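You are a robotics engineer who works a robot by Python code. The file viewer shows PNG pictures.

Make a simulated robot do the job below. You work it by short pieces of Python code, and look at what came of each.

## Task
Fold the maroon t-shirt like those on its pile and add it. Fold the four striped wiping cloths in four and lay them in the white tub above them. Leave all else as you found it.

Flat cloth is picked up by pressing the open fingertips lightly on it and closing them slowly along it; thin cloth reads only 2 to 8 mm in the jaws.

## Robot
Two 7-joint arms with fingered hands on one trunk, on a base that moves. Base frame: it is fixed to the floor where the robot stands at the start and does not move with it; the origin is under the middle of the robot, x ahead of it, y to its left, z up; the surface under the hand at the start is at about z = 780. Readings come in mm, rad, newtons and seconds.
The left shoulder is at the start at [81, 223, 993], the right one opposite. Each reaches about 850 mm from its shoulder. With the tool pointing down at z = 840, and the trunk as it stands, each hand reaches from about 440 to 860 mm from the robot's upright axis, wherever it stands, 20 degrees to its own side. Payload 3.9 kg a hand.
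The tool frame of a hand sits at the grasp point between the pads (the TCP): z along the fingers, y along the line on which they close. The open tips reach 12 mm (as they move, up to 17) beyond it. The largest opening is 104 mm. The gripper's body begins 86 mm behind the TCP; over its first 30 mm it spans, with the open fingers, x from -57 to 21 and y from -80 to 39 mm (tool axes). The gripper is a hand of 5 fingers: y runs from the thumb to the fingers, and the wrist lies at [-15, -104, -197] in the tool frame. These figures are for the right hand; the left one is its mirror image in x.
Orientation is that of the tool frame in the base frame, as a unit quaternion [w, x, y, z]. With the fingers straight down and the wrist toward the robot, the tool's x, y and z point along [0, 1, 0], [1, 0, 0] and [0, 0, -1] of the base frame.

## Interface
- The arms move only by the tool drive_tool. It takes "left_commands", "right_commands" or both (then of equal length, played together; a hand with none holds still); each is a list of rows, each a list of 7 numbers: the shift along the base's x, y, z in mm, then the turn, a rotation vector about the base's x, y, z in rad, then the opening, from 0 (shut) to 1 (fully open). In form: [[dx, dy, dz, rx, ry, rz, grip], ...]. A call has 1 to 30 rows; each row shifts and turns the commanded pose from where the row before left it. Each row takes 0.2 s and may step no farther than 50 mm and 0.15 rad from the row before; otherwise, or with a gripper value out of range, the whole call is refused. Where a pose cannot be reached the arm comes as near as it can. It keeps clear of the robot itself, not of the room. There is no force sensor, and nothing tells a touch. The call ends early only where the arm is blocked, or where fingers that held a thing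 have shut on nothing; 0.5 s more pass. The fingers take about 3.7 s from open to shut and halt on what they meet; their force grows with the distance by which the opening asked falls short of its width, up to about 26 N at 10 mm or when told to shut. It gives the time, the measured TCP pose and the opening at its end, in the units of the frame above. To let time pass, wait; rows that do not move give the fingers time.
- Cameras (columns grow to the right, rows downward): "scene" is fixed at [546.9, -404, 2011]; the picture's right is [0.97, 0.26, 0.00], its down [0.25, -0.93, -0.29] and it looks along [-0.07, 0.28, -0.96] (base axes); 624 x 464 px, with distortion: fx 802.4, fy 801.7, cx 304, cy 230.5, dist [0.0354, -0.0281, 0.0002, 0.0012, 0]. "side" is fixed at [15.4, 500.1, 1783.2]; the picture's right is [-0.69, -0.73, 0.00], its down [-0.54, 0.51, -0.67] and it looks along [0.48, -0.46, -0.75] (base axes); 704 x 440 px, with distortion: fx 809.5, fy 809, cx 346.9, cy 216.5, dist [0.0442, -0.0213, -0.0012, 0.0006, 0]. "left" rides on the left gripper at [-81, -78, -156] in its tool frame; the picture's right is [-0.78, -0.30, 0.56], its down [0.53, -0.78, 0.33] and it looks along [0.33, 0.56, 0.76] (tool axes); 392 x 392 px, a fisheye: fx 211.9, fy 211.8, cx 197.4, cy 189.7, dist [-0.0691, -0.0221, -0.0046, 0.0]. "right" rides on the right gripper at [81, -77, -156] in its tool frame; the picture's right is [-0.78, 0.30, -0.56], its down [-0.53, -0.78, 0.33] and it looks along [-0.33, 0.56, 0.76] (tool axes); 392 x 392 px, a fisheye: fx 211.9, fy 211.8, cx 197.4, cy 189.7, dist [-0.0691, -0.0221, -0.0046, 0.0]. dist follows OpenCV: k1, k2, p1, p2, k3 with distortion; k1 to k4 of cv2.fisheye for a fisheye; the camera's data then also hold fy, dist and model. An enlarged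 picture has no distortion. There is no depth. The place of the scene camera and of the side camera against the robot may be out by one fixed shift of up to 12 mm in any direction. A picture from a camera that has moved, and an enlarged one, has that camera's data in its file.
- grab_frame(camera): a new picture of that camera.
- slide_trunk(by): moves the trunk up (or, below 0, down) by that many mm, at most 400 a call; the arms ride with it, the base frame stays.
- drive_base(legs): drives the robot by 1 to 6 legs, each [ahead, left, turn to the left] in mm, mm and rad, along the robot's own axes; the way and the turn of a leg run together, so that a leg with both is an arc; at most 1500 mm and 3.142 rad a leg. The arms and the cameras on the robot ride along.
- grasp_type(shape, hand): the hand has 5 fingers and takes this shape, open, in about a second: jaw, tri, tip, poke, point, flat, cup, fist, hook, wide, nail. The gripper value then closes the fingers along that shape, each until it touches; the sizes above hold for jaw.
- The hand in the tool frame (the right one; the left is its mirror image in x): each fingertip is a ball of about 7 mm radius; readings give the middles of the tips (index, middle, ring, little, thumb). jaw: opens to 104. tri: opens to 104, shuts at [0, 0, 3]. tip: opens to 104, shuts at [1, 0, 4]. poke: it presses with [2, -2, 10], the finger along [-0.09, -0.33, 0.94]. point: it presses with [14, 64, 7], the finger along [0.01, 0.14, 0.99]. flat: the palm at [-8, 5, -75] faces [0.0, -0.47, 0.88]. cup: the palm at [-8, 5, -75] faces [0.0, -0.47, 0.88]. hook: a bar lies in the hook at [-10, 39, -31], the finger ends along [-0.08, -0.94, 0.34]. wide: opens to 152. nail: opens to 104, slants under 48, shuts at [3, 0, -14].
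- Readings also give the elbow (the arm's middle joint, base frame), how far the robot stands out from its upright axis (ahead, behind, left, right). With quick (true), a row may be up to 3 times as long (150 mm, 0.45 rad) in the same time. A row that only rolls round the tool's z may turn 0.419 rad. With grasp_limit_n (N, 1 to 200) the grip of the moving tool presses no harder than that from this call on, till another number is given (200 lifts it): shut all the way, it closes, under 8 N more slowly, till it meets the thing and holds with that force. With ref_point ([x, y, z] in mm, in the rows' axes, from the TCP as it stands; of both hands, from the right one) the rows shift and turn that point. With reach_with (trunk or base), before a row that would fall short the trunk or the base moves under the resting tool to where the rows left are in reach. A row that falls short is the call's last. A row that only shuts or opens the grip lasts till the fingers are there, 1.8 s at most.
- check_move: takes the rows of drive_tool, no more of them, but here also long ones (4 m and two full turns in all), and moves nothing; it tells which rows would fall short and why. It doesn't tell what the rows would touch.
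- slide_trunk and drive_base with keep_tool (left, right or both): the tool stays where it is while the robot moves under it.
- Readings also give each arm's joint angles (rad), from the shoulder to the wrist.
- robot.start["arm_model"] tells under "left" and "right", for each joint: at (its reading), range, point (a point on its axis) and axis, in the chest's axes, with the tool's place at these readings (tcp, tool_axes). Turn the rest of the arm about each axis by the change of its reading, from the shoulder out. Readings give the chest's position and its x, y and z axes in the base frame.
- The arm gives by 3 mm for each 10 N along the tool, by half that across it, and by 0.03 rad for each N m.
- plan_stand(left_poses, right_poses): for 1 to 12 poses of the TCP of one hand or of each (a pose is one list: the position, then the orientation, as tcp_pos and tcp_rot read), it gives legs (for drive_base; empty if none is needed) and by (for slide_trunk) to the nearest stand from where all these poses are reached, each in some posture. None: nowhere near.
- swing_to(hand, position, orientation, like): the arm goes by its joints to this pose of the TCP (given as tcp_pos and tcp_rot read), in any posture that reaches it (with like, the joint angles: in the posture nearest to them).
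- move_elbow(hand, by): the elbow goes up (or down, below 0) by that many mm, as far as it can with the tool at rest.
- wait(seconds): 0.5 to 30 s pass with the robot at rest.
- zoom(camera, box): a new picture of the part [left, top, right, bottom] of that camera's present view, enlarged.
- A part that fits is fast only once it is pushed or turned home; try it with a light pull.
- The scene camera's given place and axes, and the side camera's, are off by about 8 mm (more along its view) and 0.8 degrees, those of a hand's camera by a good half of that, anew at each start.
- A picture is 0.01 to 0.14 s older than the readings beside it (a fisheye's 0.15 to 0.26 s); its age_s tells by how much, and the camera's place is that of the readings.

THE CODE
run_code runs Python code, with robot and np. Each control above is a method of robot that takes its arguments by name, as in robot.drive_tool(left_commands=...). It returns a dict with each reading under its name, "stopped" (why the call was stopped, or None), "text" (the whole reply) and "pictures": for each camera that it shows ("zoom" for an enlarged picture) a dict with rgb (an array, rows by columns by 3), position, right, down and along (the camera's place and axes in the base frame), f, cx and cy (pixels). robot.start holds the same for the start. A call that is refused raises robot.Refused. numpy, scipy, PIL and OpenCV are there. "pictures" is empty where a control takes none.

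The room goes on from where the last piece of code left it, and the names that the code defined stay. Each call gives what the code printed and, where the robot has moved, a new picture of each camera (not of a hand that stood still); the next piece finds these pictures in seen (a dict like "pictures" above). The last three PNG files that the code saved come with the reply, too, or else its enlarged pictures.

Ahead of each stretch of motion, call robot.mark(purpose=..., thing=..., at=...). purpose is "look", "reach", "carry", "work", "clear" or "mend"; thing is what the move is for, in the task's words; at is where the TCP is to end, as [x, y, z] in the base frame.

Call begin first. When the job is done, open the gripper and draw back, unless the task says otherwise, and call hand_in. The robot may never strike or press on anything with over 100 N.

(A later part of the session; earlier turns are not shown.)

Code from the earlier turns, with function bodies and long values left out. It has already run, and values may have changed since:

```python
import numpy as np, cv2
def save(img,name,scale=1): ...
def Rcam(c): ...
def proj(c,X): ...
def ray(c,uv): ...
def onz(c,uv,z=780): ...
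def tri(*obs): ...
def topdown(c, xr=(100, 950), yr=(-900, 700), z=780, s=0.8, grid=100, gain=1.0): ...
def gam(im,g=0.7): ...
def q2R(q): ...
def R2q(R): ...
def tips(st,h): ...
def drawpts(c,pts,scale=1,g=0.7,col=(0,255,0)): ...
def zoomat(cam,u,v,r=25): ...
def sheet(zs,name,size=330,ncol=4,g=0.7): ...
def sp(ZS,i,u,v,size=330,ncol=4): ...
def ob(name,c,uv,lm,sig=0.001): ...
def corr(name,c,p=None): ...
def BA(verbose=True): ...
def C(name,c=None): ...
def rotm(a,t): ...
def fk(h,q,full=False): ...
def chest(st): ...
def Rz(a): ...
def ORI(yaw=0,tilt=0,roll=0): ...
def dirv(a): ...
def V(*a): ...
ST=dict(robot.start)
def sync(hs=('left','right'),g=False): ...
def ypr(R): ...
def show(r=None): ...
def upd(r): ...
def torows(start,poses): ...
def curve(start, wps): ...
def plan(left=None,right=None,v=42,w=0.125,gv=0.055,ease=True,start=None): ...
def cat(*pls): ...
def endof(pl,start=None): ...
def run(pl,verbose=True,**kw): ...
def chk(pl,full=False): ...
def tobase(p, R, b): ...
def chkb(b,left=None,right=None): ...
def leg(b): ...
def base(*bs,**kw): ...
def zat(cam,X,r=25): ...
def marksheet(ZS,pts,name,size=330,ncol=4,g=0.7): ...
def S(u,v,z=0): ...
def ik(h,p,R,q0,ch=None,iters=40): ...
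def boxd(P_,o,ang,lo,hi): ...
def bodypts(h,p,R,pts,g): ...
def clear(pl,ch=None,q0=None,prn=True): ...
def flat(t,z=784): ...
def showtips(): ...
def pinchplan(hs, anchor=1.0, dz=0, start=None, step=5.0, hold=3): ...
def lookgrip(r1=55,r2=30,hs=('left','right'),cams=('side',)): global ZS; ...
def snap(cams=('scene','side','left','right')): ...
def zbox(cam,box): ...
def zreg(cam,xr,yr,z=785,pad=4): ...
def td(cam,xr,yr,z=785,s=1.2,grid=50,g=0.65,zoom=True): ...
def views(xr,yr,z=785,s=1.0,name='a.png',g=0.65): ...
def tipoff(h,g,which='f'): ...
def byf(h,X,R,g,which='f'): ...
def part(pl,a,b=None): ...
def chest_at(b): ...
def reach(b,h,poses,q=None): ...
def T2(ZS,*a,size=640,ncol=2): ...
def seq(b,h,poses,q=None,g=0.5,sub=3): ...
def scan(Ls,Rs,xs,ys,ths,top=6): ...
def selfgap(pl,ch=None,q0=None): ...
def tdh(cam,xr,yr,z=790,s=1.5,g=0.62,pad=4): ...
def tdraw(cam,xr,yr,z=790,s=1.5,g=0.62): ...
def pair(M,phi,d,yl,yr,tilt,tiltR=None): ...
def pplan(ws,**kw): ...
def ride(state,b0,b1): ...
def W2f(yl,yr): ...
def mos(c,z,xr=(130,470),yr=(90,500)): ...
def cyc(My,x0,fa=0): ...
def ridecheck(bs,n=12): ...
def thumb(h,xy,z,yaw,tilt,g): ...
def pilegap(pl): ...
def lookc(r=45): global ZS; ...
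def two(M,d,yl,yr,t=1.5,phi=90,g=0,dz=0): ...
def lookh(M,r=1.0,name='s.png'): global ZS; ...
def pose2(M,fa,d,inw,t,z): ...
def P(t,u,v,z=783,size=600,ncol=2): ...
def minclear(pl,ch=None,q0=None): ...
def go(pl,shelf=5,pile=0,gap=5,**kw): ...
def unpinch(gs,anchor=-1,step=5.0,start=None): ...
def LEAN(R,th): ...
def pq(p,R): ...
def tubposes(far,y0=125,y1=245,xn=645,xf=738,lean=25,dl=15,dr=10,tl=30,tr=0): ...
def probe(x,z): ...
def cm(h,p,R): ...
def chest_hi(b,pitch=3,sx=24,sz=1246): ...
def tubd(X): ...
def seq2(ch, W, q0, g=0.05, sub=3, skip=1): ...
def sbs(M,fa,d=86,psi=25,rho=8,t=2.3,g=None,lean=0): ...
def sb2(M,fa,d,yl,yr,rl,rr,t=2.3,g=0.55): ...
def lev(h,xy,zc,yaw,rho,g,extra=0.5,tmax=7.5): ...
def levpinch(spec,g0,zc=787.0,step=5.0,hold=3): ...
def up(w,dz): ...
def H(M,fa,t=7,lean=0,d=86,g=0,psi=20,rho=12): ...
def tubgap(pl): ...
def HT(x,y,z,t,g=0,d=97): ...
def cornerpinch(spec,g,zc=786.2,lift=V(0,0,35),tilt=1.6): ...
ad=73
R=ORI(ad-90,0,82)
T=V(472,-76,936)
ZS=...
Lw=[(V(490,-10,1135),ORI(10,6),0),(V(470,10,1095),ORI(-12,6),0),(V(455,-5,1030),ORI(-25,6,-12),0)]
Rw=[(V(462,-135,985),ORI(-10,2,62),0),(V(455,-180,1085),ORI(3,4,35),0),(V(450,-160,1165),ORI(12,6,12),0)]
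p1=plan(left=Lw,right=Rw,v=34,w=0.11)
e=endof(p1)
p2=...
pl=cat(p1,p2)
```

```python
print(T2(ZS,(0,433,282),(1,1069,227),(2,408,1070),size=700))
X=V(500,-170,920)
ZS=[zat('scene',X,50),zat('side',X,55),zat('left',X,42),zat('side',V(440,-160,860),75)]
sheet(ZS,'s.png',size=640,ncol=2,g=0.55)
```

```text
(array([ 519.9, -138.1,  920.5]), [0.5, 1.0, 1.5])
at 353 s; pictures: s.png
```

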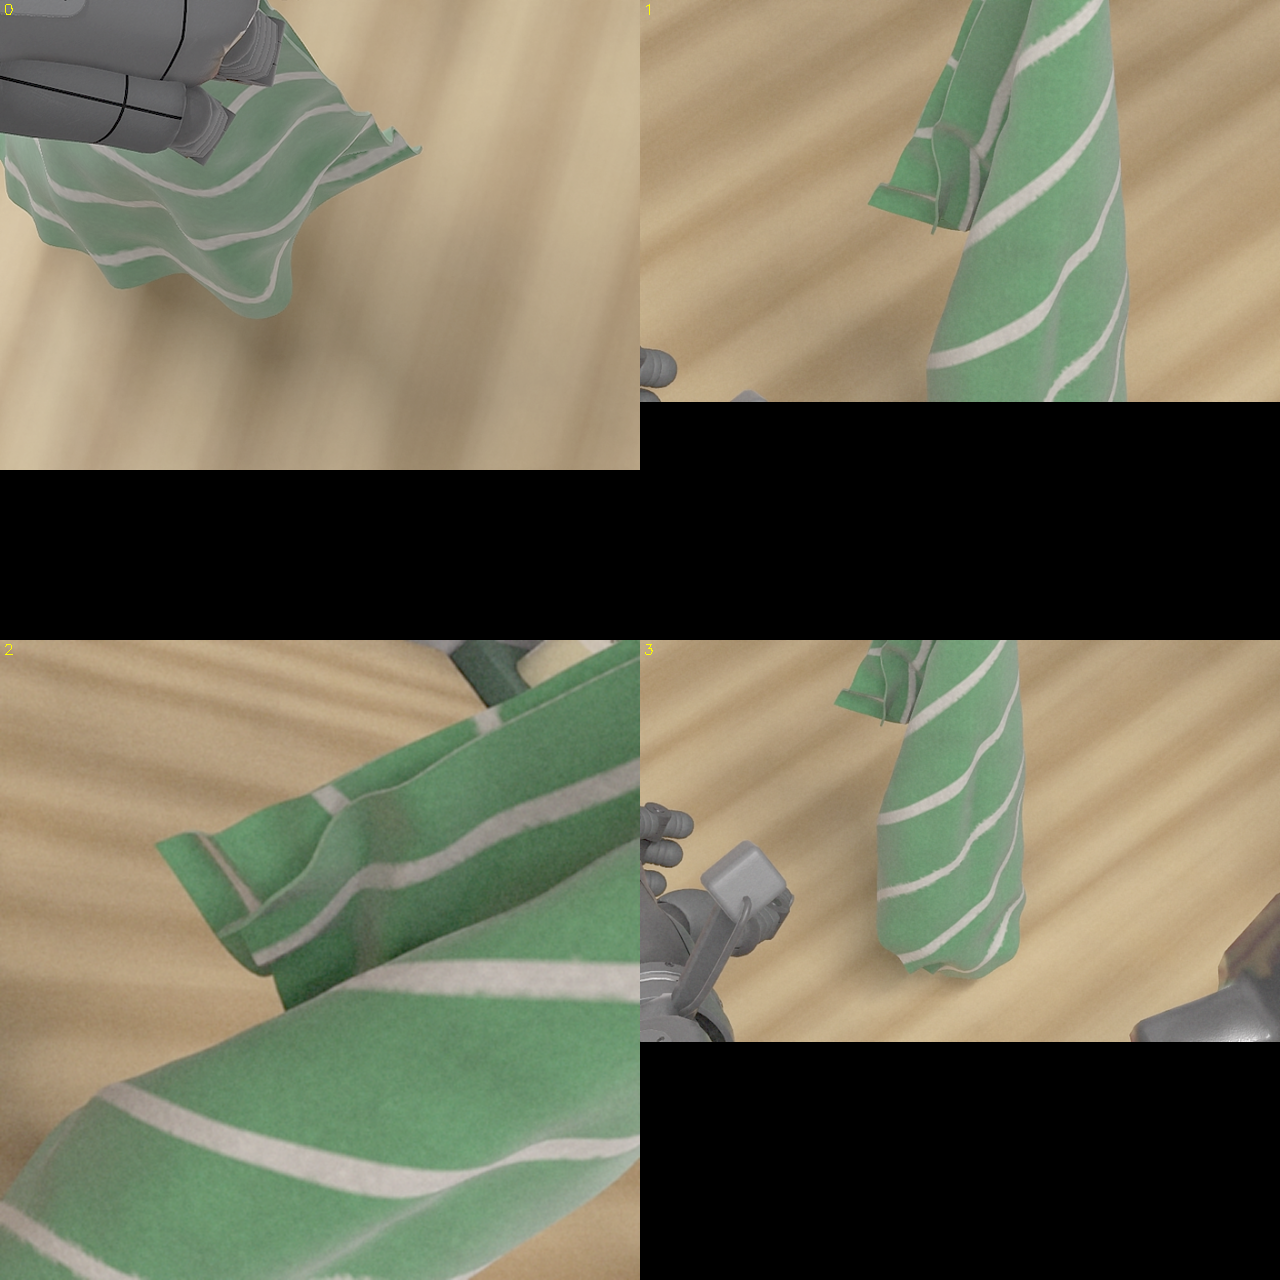

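```python
print('B',T2(ZS,(0,422,149),(1,869,204),(2,156,845)))
print('B s1 end',T2(ZS,(0,406,142),(1,882,187),(2,195,836)))
print('B s2 end',T2(ZS,(0,372,118),(1,917,133),(2,322,793)))
print('A2',T2(ZS,(1,933,234),(2,216,932)))
print('A2 s1',T2(ZS,(1,966,229),(2,257,960)))
print('A2 bend',T2(ZS,(1,936,127),(2,348,803)))
print('A2 s1 bend',T2(ZS,(1,975,155),(2,365,880)))
print('B low',T2(ZS,(0,345,183),(1,935,224)))
```

```text
B (array([ 522.1, -138.1,  924.7]), [0.8, 0.6, 1.3])
B s1 end (array([ 517.5, -140.1,  936.3]), [0.5, 0.9, 1.4])
B s2 end (array([ 506.9, -144.7,  971.6]), [1.1, 0.7, 1.7])
A2 (array([ 493.9, -144.9,  924.4]), [0.2, 0.2])
A2 s1 (array([ 487.4, -157.9,  922.4]), [0.5, 0.5])
A2 bend (array([ 504.6, -153.7,  970.5]), [0.8, 0.8])
A2 s1 bend (array([ 490.7, -162.6,  958.5]), [1.0, 1.0])
B low (array([ 501.6, -153. ,  919.2]), [1.4, 1.4])
at 353 s; pictures: none, as the robot has not moved
```

```python
c0=V(451.4,-161.5,1162.7); B0=V(522.1,-138.1,924.7)
D=56; c1=V(470,-200,1172); B1=c1+Rz(D)@(B0-c0)-V(0,0,2); ad=36+D-180
RL=ORI(ad+90,0,-78); pre=B1-dirv(ad)*62+V(0,0,14)
pl=plan(right=[(c1,ORI(12+D,6,12),0)],left=[(pre,RL,0.36)],v=25,w=0.085)
b=ST['robot x, y, heading']
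print(B1.round(),seq(b,'right',[(p,R_) for p,R_,_ in pl['right']])[:4],seq(b,'left',[(p,R_) for p,R_,_ in pl['left']]+[(B1+dirv(ad)*15+V(0,0,12),RL)])[:4])
robot.mark(purpose='reach',thing='green striped cloth',at=[float(x) for x in pre.round()])
if go(pl):
    snap(); X=B1+V(0,-10,15)
    ZS=[zat('scene',X,50),zat('side',X,55),zat('left',X,42),zat('right',X,35)]
    sheet(ZS,'s.png',size=640,ncol=2,g=0.55)
```

```text
[ 490. -128.  932.] (0.03, 6, 0, 192) (0.21, 4, 0, 135)
rows 13 shelf,wall,pile [135. 319.   9.] self 237.0
t 356.2 stopped None base [-23.5, 52.1, -0.042] chest [19.6, 48.9, 1007.6]
  left [489.6, -67.5, 943.6] [  1.8   0.2 -77.8] w 37.8 cmd [488.  -66.3 946. ] elb [345.0, 424.0, 924.0] q [1.532, 0.581, -1.354, 2.115, 0.284, -0.73, 2.55]
  right [470.6, -201.6, 1170.9] [68.2  6.3 12. ] w 1.6 cmd [ 470. -200. 1172.] elb [281.0, -371.0, 1118.0] q [2.231, 0.658, -0.97, 0.976, 2.11, -1.95, -0.372]
at 359 s; pictures: scene, right, left, side, s.png
```

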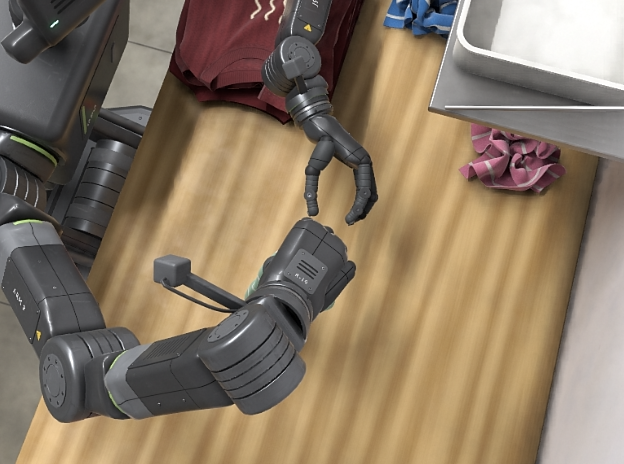

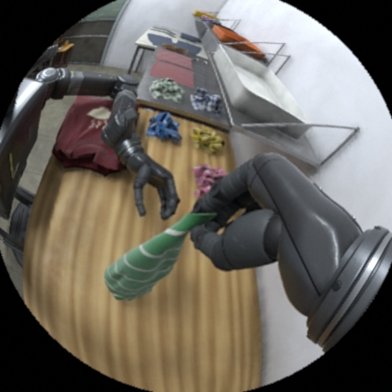

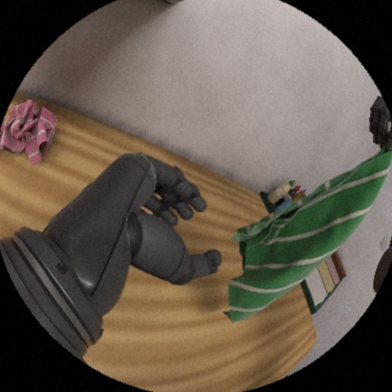

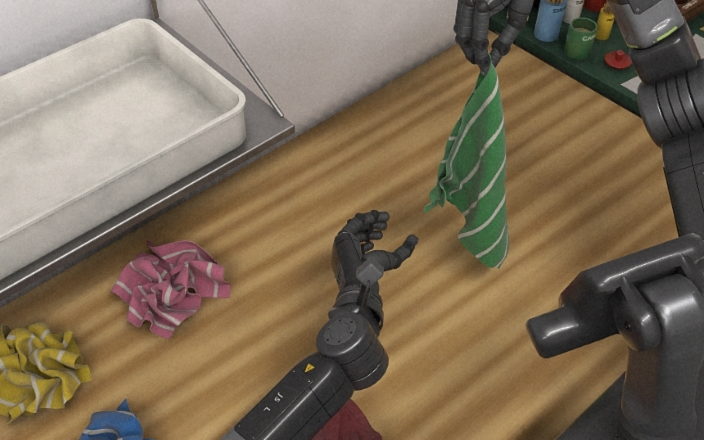

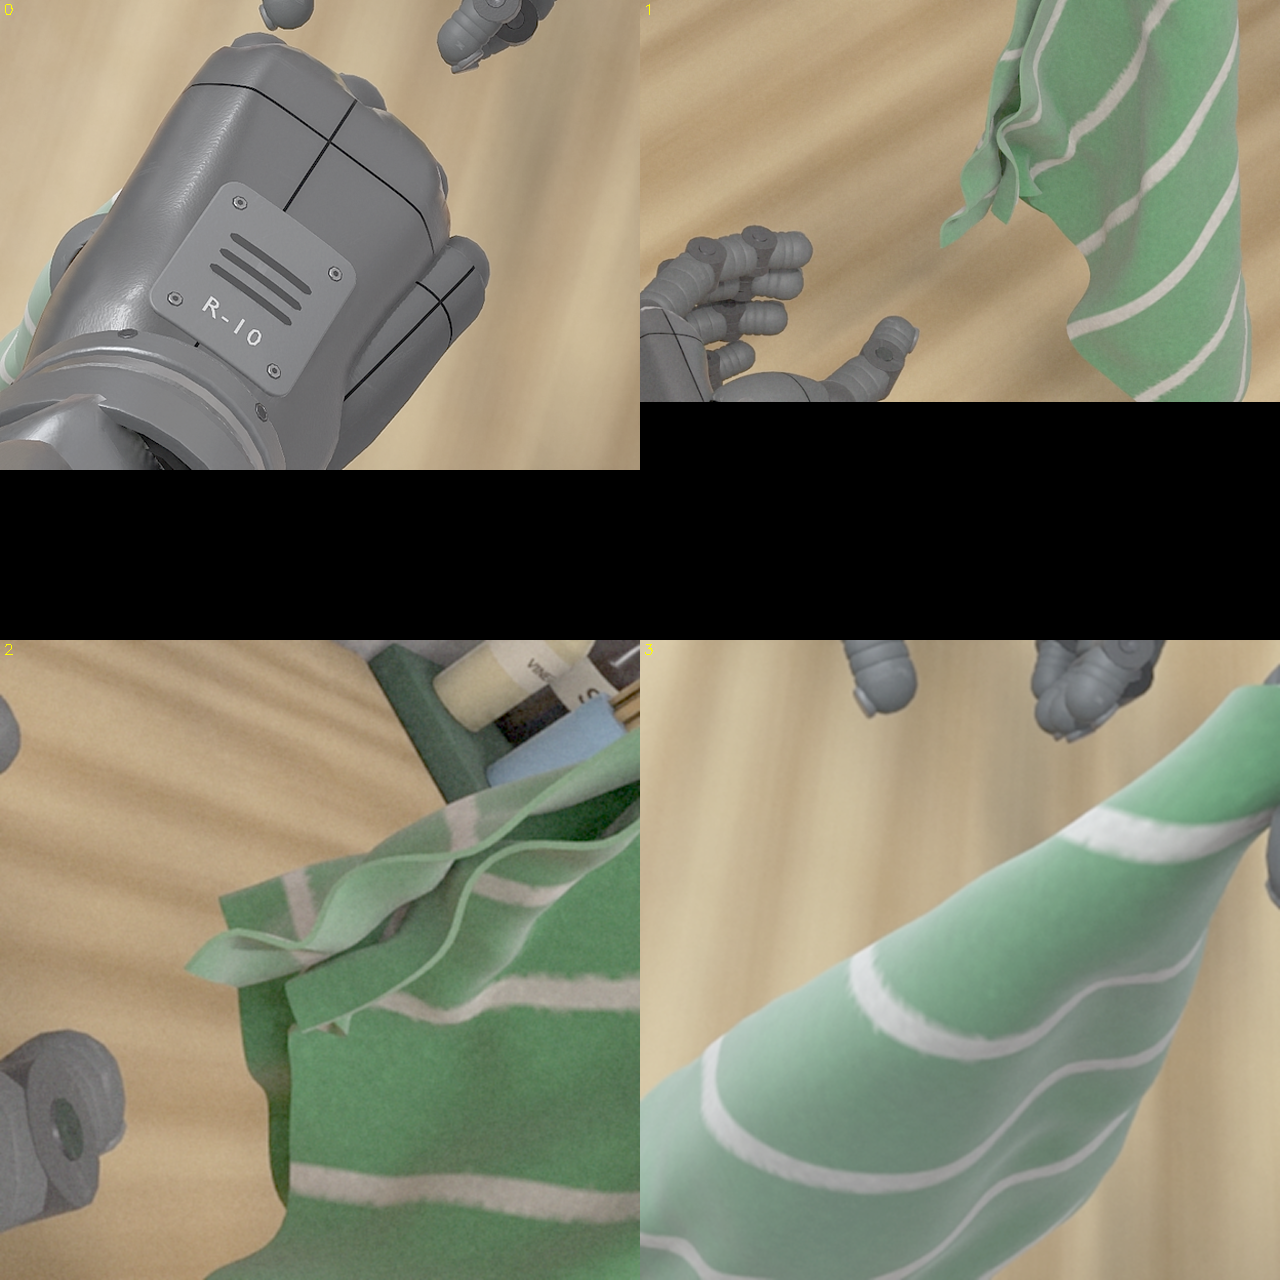

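```python
c1m=V(*ST['right_tcp_pos']); print('pred B',(c1m+Rz(56)@(B0-c0)).round(1),'pred A2',(c1m+Rz(56)@(V(493.9,-144.9,924.4)-c0)).round(1))
print('B',T2(ZS,(1,941,246),(2,186,968)))
print('A2',T2(ZS,(1,1006,222),(2,287,985)))
print('pleat',T2(ZS,(1,978,224),(2,220,898)))
print('B s1',T2(ZS,(1,966,210),(2,298,948)))
print('B e',T2(ZS,(1,944,220),(2,232,932)))
print('B e2',T2(ZS,(1,962,180),(2,365,860)))
print(tips(ST,'left').round())
X=c1m+Rz(56)@(B0-c0)+V(0,-12,8)
ZS=[zat('side',X,24),zat('left',X,26)]
sheet(ZS,'s.png',size=760,ncol=2,g=0.55)
```

```text
pred B [ 490.7 -129.9  932.9] pred A2 [ 480.6 -157.1  932.6]
B (array([ 487.9, -124.5,  934. ]), [0.3, 0.3])
A2 (array([ 483.7, -154.5,  932.5]), [3.8, 3.8])
pleat (array([ 496.2, -146.1,  931.4]), [8.4, 8.4])
B s1 (array([ 484.3, -133.5,  950.3]), [0.2, 0.2])
B e (array([ 491.1, -129.3,  942.5]), [0.2, 0.2])
B e2 (array([ 487.3, -130.2,  969. ]), [1.7, 1.7])
[[516. -71. 949.]
 [516. -67. 932.]
 [516. -62. 916.]
 [517. -46. 904.]
 [463. -71. 942.]]
at 359 s; pictures: s.png
```

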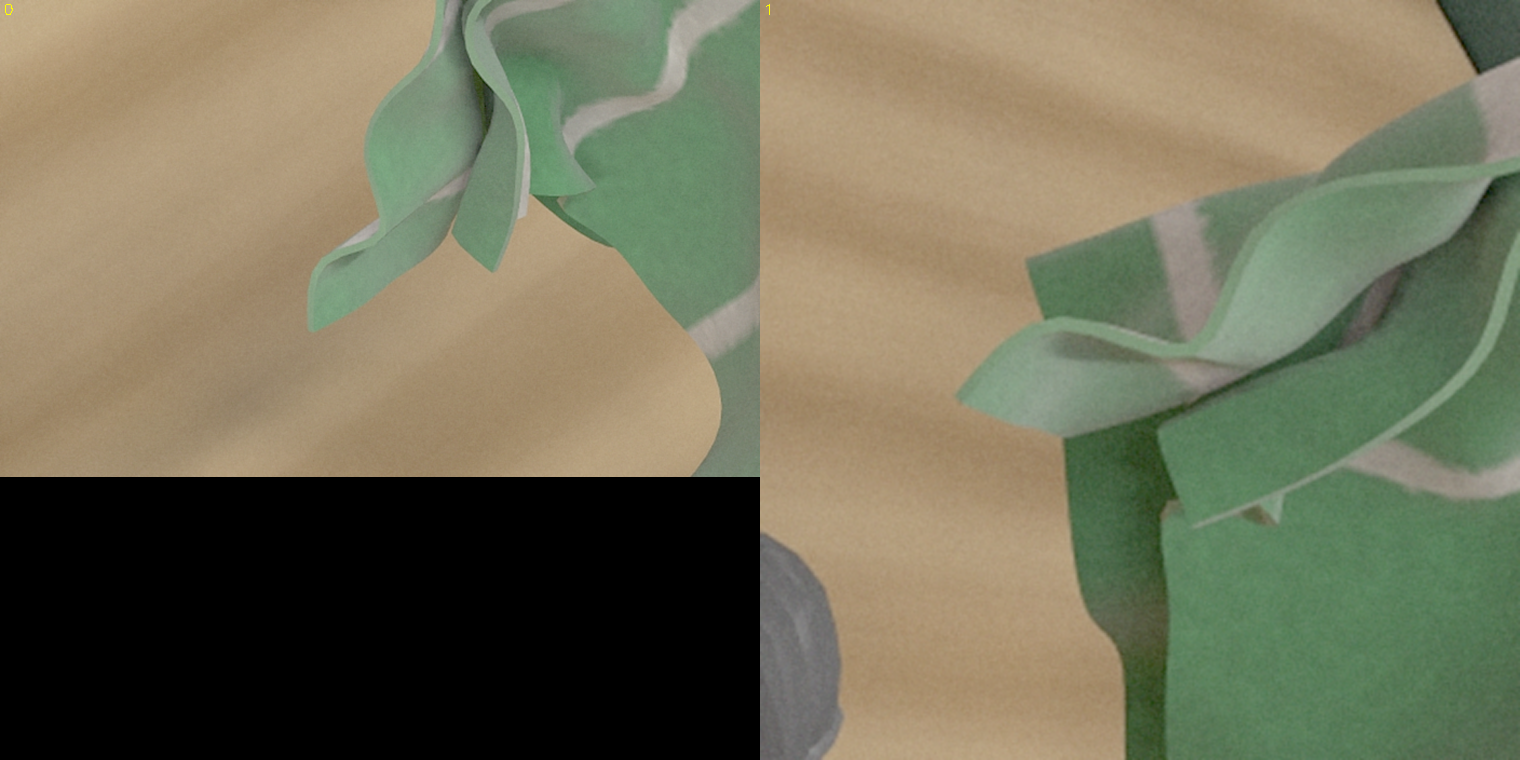

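```python
k=dict(size=760)
print('B',T2(ZS,(0,311,331),(1,957,400),**k))
print('A2',T2(ZS,(0,495,270),(1,1192,527),**k))
print('A2 crease',T2(ZS,(0,453,232),(1,1160,430),**k))
print('A2 s1',T2(ZS,(0,525,215),(1,1275,522),**k))
print('B s1',T2(ZS,(0,380,228),(1,1190,350),**k))
print('B e',T2(ZS,(0,318,265),(1,1055,322),**k))
for uv in [(1028,258),(1063,437)]:
    z,u=sp(ZS,1,*uv,size=760,ncol=2); c=C('left',z); r=ray(c,u); p=np.array(c['position'])
    print(uv,[(p+r*(y-p[1])/r[1]).round() for y in (-140,-150,-160,-170,-180)])
for roll in (-65,-72,-78):
    RL=ORI(0,0,roll); T=V(488,-141,946)
    p1=plan(left=[(T+V(0,35,0),RL,0.28),(T,RL,0.26)],v=[22,12])
    print(roll,minclear(p1)['left'].min(0).round(),minclear(p1)['left'][-1].round())
```

```text
B (array([ 491. , -127.8,  932.1]), [1.0, 1.0])
A2 (array([ 480.1, -155.2,  933. ]), [1.1, 1.1])
A2 crease (array([ 489.3, -156.3,  933.4]), [0.9, 0.9])
A2 s1 (array([ 480.1, -162.5,  937.7]), [2.4, 2.4])
B s1 (array([ 487.2, -136.5,  950.1]), [1.3, 1.3])
B e (array([ 493. , -130.4,  942.6]), [1.0, 1.0])
(1028, 258) [array([ 503., -140.,  937.]), array([ 507., -150.,  931.]), array([ 512., -160.,  925.]), array([ 516., -170.,  920.]), array([ 521., -180.,  914.])]
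(1063, 437) [array([ 487., -140.,  933.]), array([ 491., -150.,  927.]), array([ 494., -160.,  921.]), array([ 498., -170.,  915.]), array([ 502., -180.,  909.])]
-65 [145. 331.  28.] [157. 331.  75.]
-72 [150. 332.  19.] [159. 332.  39.]
-78 [152. 332.   7.] [161. 332.   7.]
at 359 s; pictures: none, as the robot has not moved
```

```python
RL=ORI(0,0,-68); T=V(488,-140,947)
p1=plan(left=[(T+V(0,35,0),RL,0.28),(T,RL,0.26)],v=[22,12])
p2=pinchplan(['left'],anchor=0,start=endof(p1),step=6,hold=3)
pl=cat(p1,p2)
robot.mark(purpose='reach',thing='green striped cloth',at=[float(x) for x in T])
if go(pl):
    snap(); X=T+V(0,-8,3)
    ZS=[zat('side',X,32),zat('left',X,45)]
    sheet(ZS,'s.png',size=760,ncol=2,g=0.55)
```

```text
rows 14 shelf,wall,pile [146. 332.  25.] self 169.0
t 363.9 stopped None base [-23.5, 52.1, -0.042] chest [19.7, 48.4, 1007.9]
  left [490.1, -141.4, 944.7] [  0.    0.2 -67.9] w 6.5 cmd [ 488. -140.  947.] elb [382.0, 349.0, 969.0] q [1.709, 0.34, -1.438, 1.944, 0.476, -0.853, 2.436]
  right [471.1, -201.6, 1170.3] [68.1  6.2 12. ] w 1.6 cmd [ 470. -200. 1172.] elb [281.0, -372.0, 1118.0] q [2.227, 0.658, -0.97, 0.979, 2.108, -1.948, -0.37]
at 364 s; pictures: scene, left, side, s.png
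```

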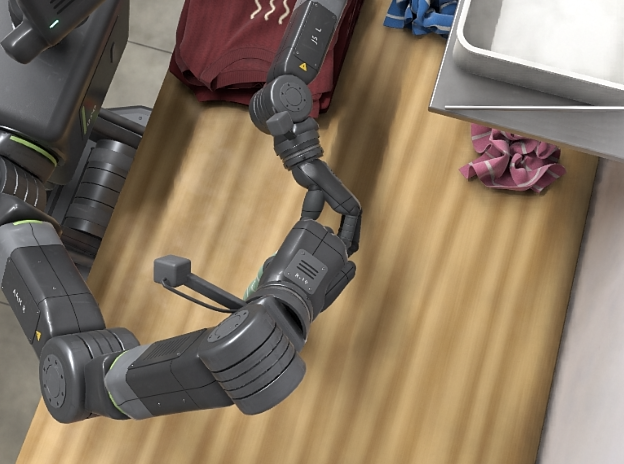

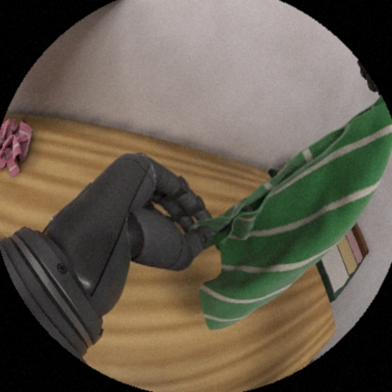

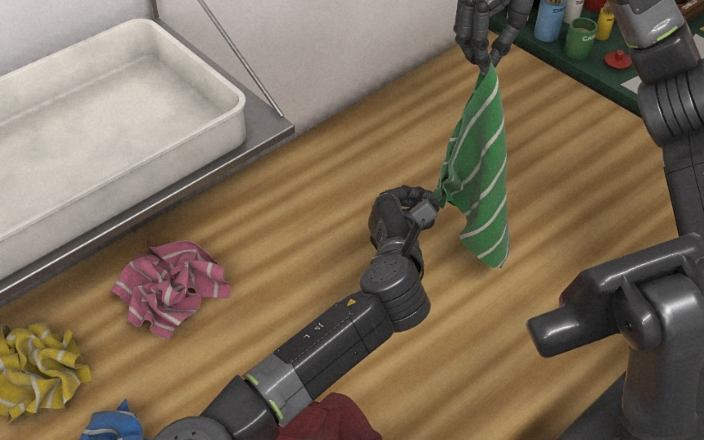

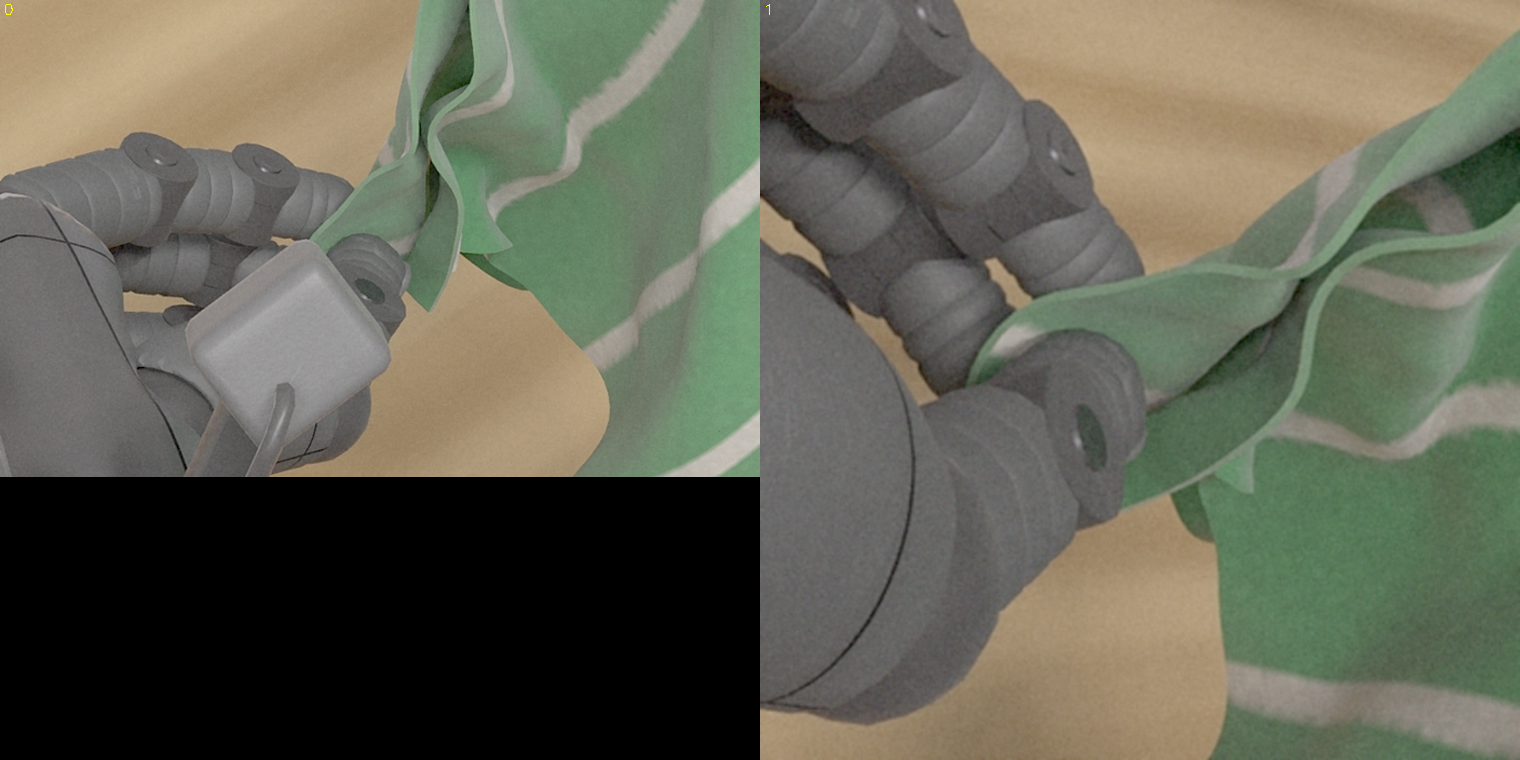

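```python
b=ST['robot x, y, heading']
qL=np.array([1.9,0.5,-1.2,1.4,1.6,-1.4,0.5]); qR=np.array([1.417,1.358,-0.791,1.772,1.775,-1.3,-0.307])
def tryH(M,fa,psi,rho,d,t=5):
    L,R_=sbs(V(M[0],M[1],791),fa,d=d,psi=psi,rho=rho,t=t)
    a=seq(b,'left',[(V(480,-50,900),ORI(-30,5)),L],q=qL,sub=5); c=seq(b,'right',[(V(450,-250,900),ORI(0,5)),R_],q=qR,sub=5)
    pl={'left':[(L[0],L[1],0.62)],'right':[(R_[0],R_[1],0.62)]}
    return a[:3],c[:3],selfgap(pl,q0={'left':a[4],'right':c[4]}).min()
for al in (15,25,35):
  for M in [(500,-150),(500,-200),(550,-170)]:
    for psi,rho,d in [(20,12,86),(8,20,84),(0,25,84)]:
        try: print(al,M,psi,rho,tryH(M,-90+al,psi,rho,d))
        except Exception as e: print(e); break
```

```text
15 (500, -150) 20 12 ((0.09, 4, 0), (0.0, 6, 0), np.float64(18.0))
15 (500, -150) 8 20 ((0.18, 4, 0), (0.0, 6, 0), np.float64(22.0))
15 (500, -150) 0 25 ((0.27, 4, 0), (0.0, 6, 0), np.float64(27.0))
15 (500, -200) 20 12 ((-0.26, 4, 41), (0.0, 6, 0), np.float64(18.0))
15 (500, -200) 8 20 ((-0.26, 4, 18), (0.0, 6, 0), np.float64(22.0))
15 (500, -200) 0 25 ((-0.11, 4, 0), (0.0, 6, 0), np.float64(27.0))
15 (550, -170) 20 12 ((-0.3, 4, 45), (0.0, 6, 0), np.float64(18.0))
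15 (550, -170) 8 20 ((-0.35, 4, 55), (0.0, 6, 0), np.float64(22.0))
15 (550, -170) 0 25 ((-0.42, 4, 30), (0.0, 6, 0), np.float64(27.0))
25 (500, -150) 20 12 ((0.35, 2, 0), (0.02, 6, 0), np.float64(18.0))
25 (500, -150) 8 20 ((0.39, 2, 0), (0.0, 6, 0), np.float64(22.0))
25 (500, -150) 0 25 ((0.44, 2, 0), (0.0, 6, 0), np.float64(27.0))
25 (500, -200) 20 12 ((0.14, 4, 0), (0.15, 6, 0), np.float64(18.0))
25 (500, -200) 8 20 ((0.21, 2, 0), (0.07, 6, 0), np.float64(22.0))
25 (500, -200) 0 25 ((0.27, 2, 0), (0.0, 6, 0), np.float64(27.0))
25 (550, -170) 20 12 ((-0.32, 4, 13), (0.14, 6, 0), np.float64(18.0))
25 (550, -170) 8 20 ((-0.32, 4, 4), (0.07, 6, 0), np.float64(22.0))
25 (550, -170) 0 25 ((-0.06, 4, 0), (0.0, 6, 0), np.float64(27.0))
35 (500, -150) 20 12 ((0.45, 2, 0), (0.17, 4, 0), np.float64(18.0))
35 (500, -150) 8 20 ((0.5, 2, 0), (0.13, 6, 0), np.float64(22.0))
35 (500, -150) 0 25 ((0.54, 2, 0), (0.06, 6, 0), np.float64(27.0))
35 (500, -200) 20 12 ((0.29, 2, 0), (0.19, 4, 0), np.float64(18.0))
35 (500, -200) 8 20 ((0.34, 2, 0), (0.15, 4, 0), np.float64(22.0))
35 (500, -200) 0 25 ((0.38, 2, 0), (0.13, 4, 0), np.float64(27.0))
35 (550, -170) 20 12 ((0.15, 4, 0), (0.26, 4, 0), np.float64(18.0))
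35 (550, -170) 8 20 ((0.26, 4, 0), (0.24, 4, 0), np.float64(22.0))
35 (550, -170) 0 25 ((0.35, 2, 0), (0.2, 6, 0), np.float64(27.0))
at 364 s; pictures: none, as the robot has not moved
```

```python
AL=30; U=dirv(AL); M0=V(397,-232,0)
def LW(s,z,d=238,yl=10,yr=70,tl=4,tr=6,rl=-15,rr=10,g=0,dy=0):
    M=M0+U*s+V(0,0,z)+dirv(AL+90)*dy; n=dirv(AL+90)
    return (M+n*d/2,ORI(yl,tl,rl),g),(M-n*d/2,ORI(yr,tr,rr),g)
w1=((V(440,-105,1010),ORI(2,2,-45),0),(V(465,-265,1150),ORI(68,6,11),0))
w2=LW(0,1090,d=236)
pl=pplan([w1,w2],v=32,w=0.1)
print([round(float(np.linalg.norm(a[0]-b_[0]))) for a,b_ in zip(pl['left'],pl['right'])])
lay=pplan([LW(17,1025),LW(140,915,yl=15,yr=72),LW(230,862,yl=18,yr=75,tl=8,tr=12),LW(270,850,yl=18,yr=75,tl=10,tr=15),LW(215,893,yl=18,yr=78,tl=12,tr=12),LW(135,872,yl=18,yr=80,tl=15,tr=8),LW(72,806,yl=18,yr=80,tl=18,tr=5)],start=endof(pl))
full=cat(pl,lay); print(chk(full)[:200],selfgap(full).min(),{h:minclear(full)[h].min(0).round() for h in full})
for h in full: print(seq(b,h,[(p,R_) for p,R_,_ in full[h]],sub=1)[:4])
```

```text
[229, 222, 218, 216, 214, 213, 215, 219, 225, 232, 236]
right hand would fall short: row 20, 21 (row 20: joint 4 at its end (1 is at the shoulder); short by 23.0 mm and 0.017 rad; another posture of the arm reaches the last pose; with reach_with the robot  94.0 {'left': array([124., 272.,  74.]), 'right': array([233., 108., 298.])}
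(0.15, 2, 0, 124)
(-0.42, 4, 116, 210)
at 364 s; pictures: scene, side
```

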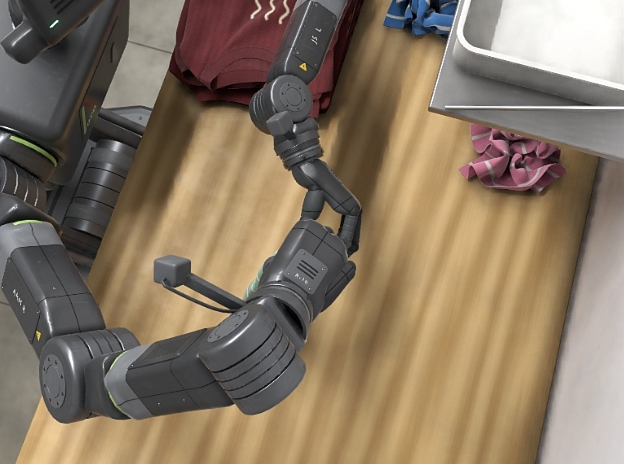

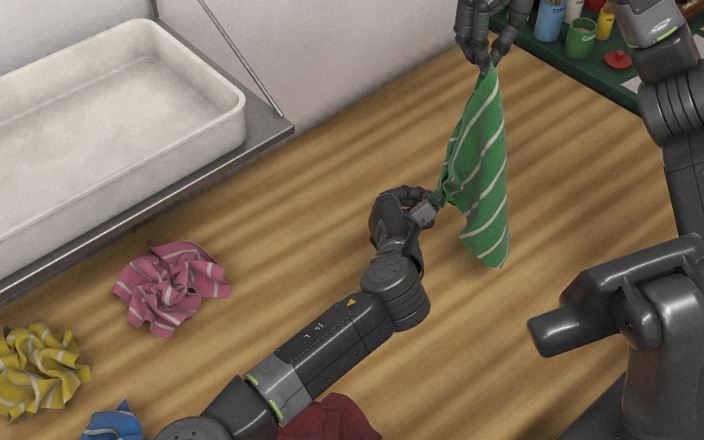

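```python
M0=V(385,-228,0)
w2=LW(0,1090,d=236,rr=4)
pl=pplan([w1,w2],v=32,w=0.1)
lay=pplan([LW(17,1025,rr=0),LW(140,915,yl=15,yr=70,rr=-10),LW(230,862,yl=18,yr=70,tl=8,tr=12,rr=-18),LW(270,850,yl=18,yr=70,tl=10,tr=15,rr=-20),LW(215,893,yl=18,yr=75,tl=12,tr=12,rr=-15),LW(135,872,yl=18,yr=80,tl=15,tr=8,rr=-12),LW(72,806,yl=18,yr=80,tl=18,tr=5,rr=-12)],start=endof(pl))
full=cat(pl,lay); t=chk(full); print(t[:200],selfgap(full).min(),{h:minclear(full)[h].min(0).round() for h in full})
for h in full: print(seq(b,h,[(p,R_) for p,R_,_ in full[h]],sub=1)[:4])
if t.startswith('every'):
    robot.mark(purpose='work',thing='green striped cloth',at=[float(x) for x in w2[0][0].round()])
    if go(pl):
        snap(); lookh(M0+V(0,0,960),r=1.25)
```

```text
every row is in reach
left fingertips at the last pose, as now bent (base frame): [[401.0, -93.0, 805.0], [395.0, -77.0, 802.0], [388.0, -62.0, 799.0], [383.0, -46.0, 807.0], [386.0, -92.0, 803.0]]
ri 118.0 {'left': array([130., 284.,  74.]), 'right': array([233., 149., 327.])}
(0.14, 2, 0, 130)
(0.01, 6, 0, 210)
rows 11 shelf,wall,pile [130. 320.  74.] self 172.0
t 367.4 stopped None base [-23.5, 52.1, -0.042] chest [18.8, 47.2, 1007.4]
  left [327.2, -127.2, 1087.7] [ 10.    4.  -14.5] w 5.0 cmd [ 326.  -125.8 1090. ] elb [263.0, 214.0, 1253.0] q [2.705, -0.089, -1.401, 1.621, 1.709, -1.662, 2.047]
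  right [444.0, -331.0, 1089.1] [70.   6.   4.1] w 0.3 cmd [ 444.  -330.2 1090. ] elb [211.0, -452.0, 1063.0] q [2.108, 1.019, -1.026, 1.173, 2.138, -1.937, -0.686]
at 370 s; pictures: scene, right, left, side, s.png
```

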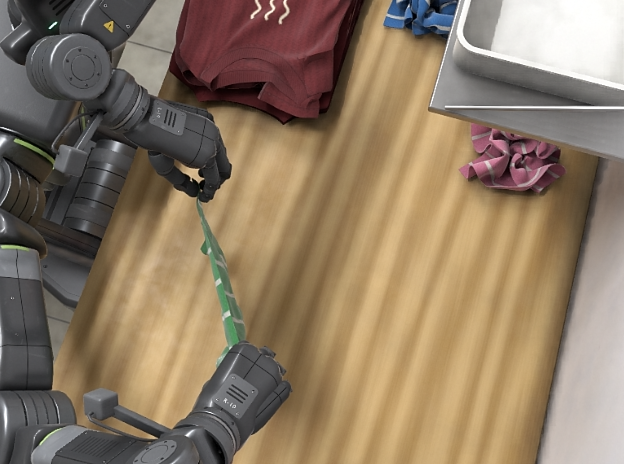

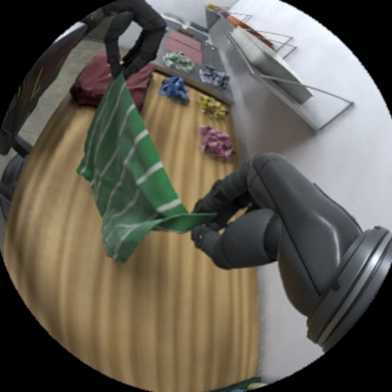

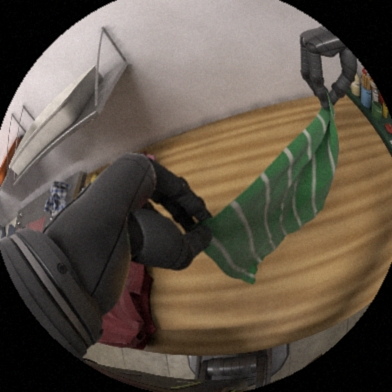

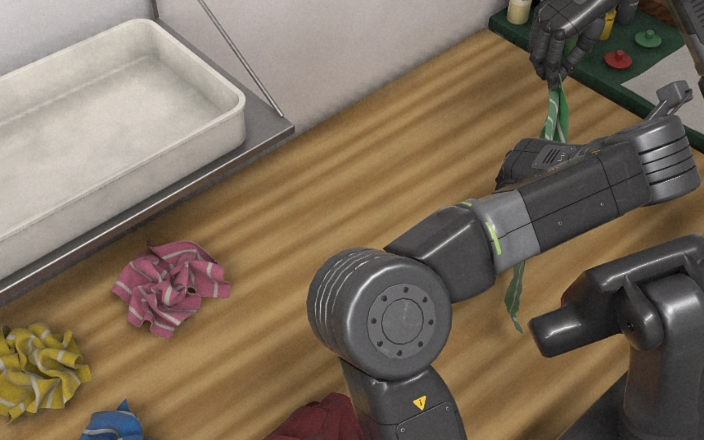

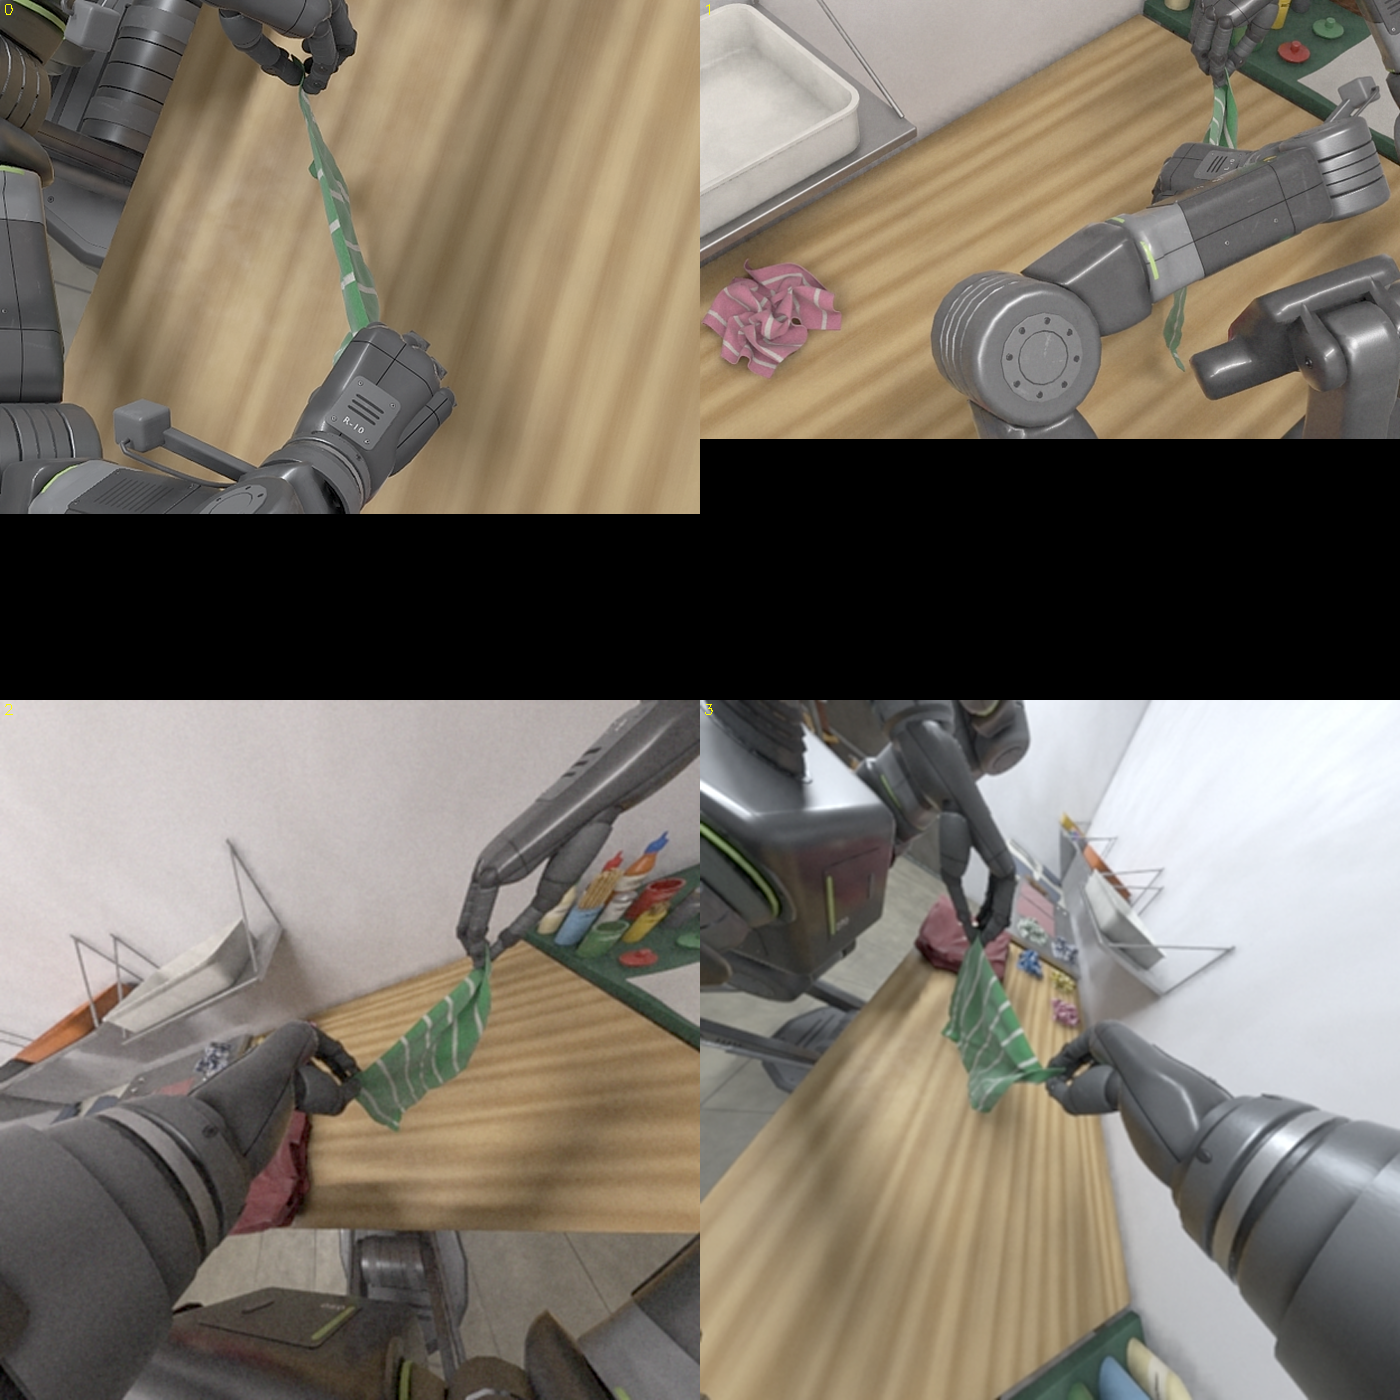

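```python
ZS=[zat('right',V(*ST['right_tcp_pos'])+V(-10,15,-15),50),zat('left',V(*ST['right_tcp_pos'])+V(-15,25,-30),36),zat('side',V(*ST['right_tcp_pos'])+V(-10,15,-20),45),zat('right',V(*ST['left_tcp_pos'])+V(10,-15,-15),30)]
sheet(ZS,'s.png',size=640,ncol=2,g=0.55)
```

```text
at 371 s; pictures: s.png
```

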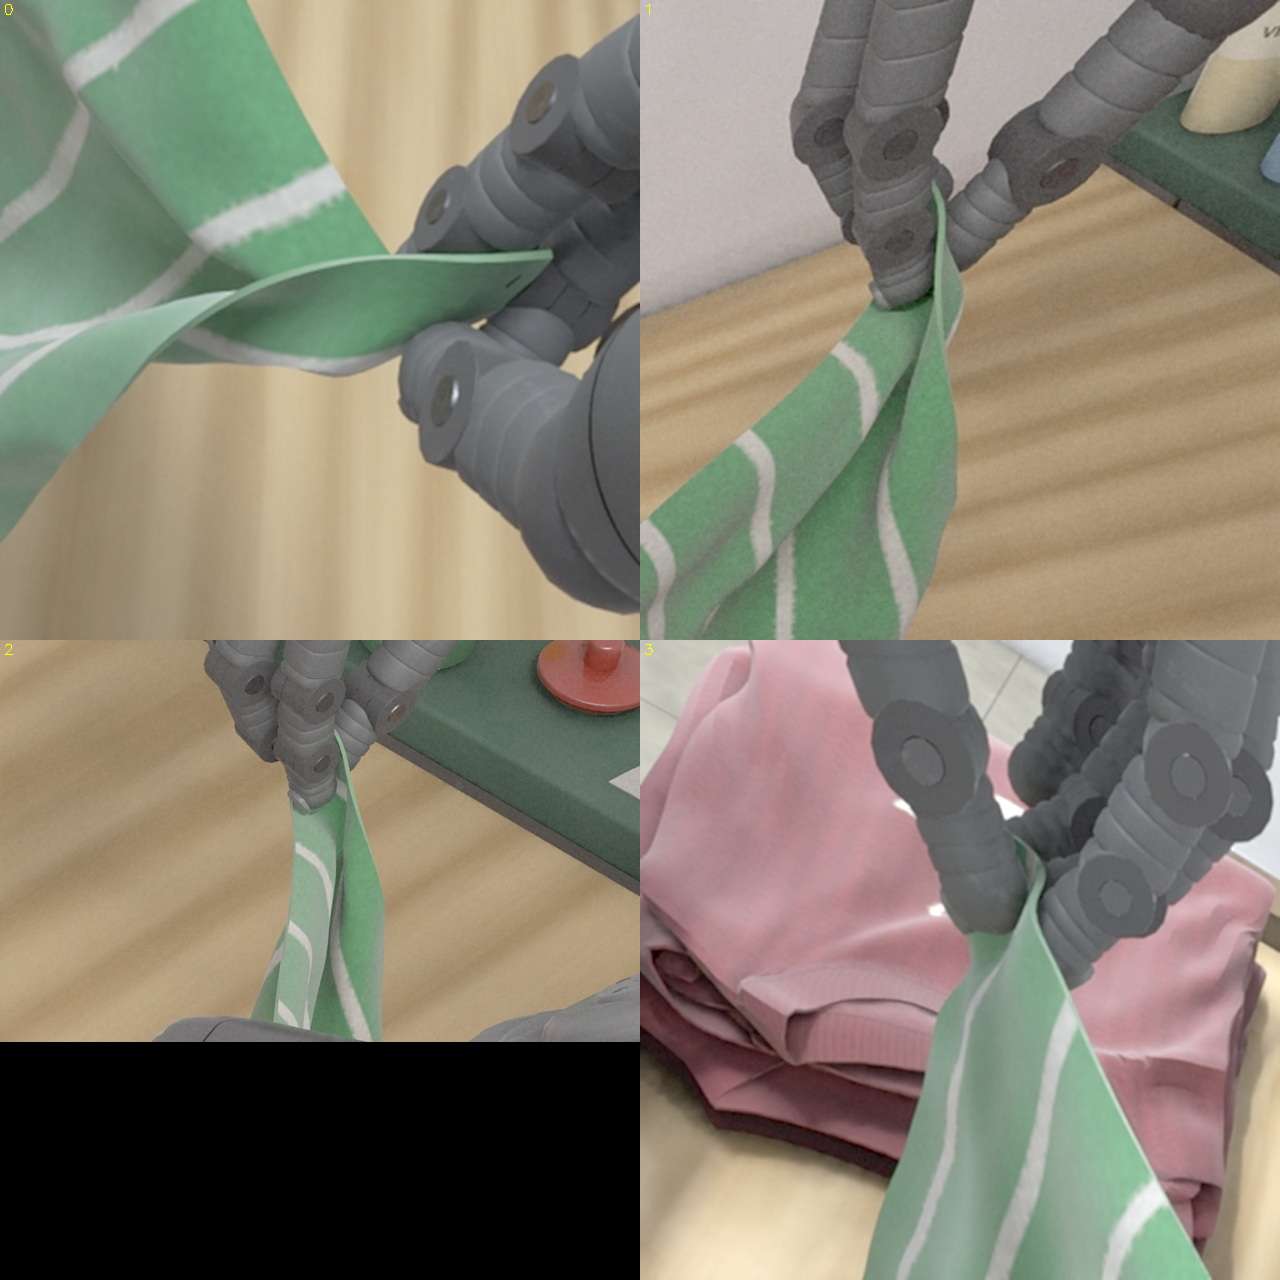

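```python
lay=pplan([LW(17,1025,rr=0,d=238),LW(145,908,yl=15,yr=70,rr=-10,d=239),LW(232,858,yl=18,yr=70,tl=8,tr=12,rr=-18,d=240),LW(275,846,yl=18,yr=70,tl=10,tr=15,rr=-20,d=240)],v=30)
robot.mark(purpose='work',thing='green striped cloth',at=[float(x) for x in lay['left'][-1][0].round()])
if go(lay):
    snap(); views((330,760),(-380,60),s=1.75)
```

```text
rows 14 shelf,wall,pile [133. 142. 106.] self 163.0
t 373.9 stopped None base [-23.5, 52.1, -0.042] chest [20.2, 48.3, 1007.2]
  left [563.7, 12.0, 842.6] [ 17.7   9.9 -14.7] w 5.0 cmd [563.2  13.4 846. ] elb [362.0, 307.0, 1132.0] q [2.265, 0.201, -2.042, 1.81, 1.028, -1.234, 2.204]
  right [683.1, -194.9, 844.8] [ 70.3  15.  -20.1] w 0.3 cmd [ 683.2 -194.4  846. ] elb [290.0, -389.0, 947.0] q [1.574, 0.726, -1.089, 1.148, 1.841, -0.984, -1.112]
at 374 s; pictures: scene, right, left, side, a.png
```

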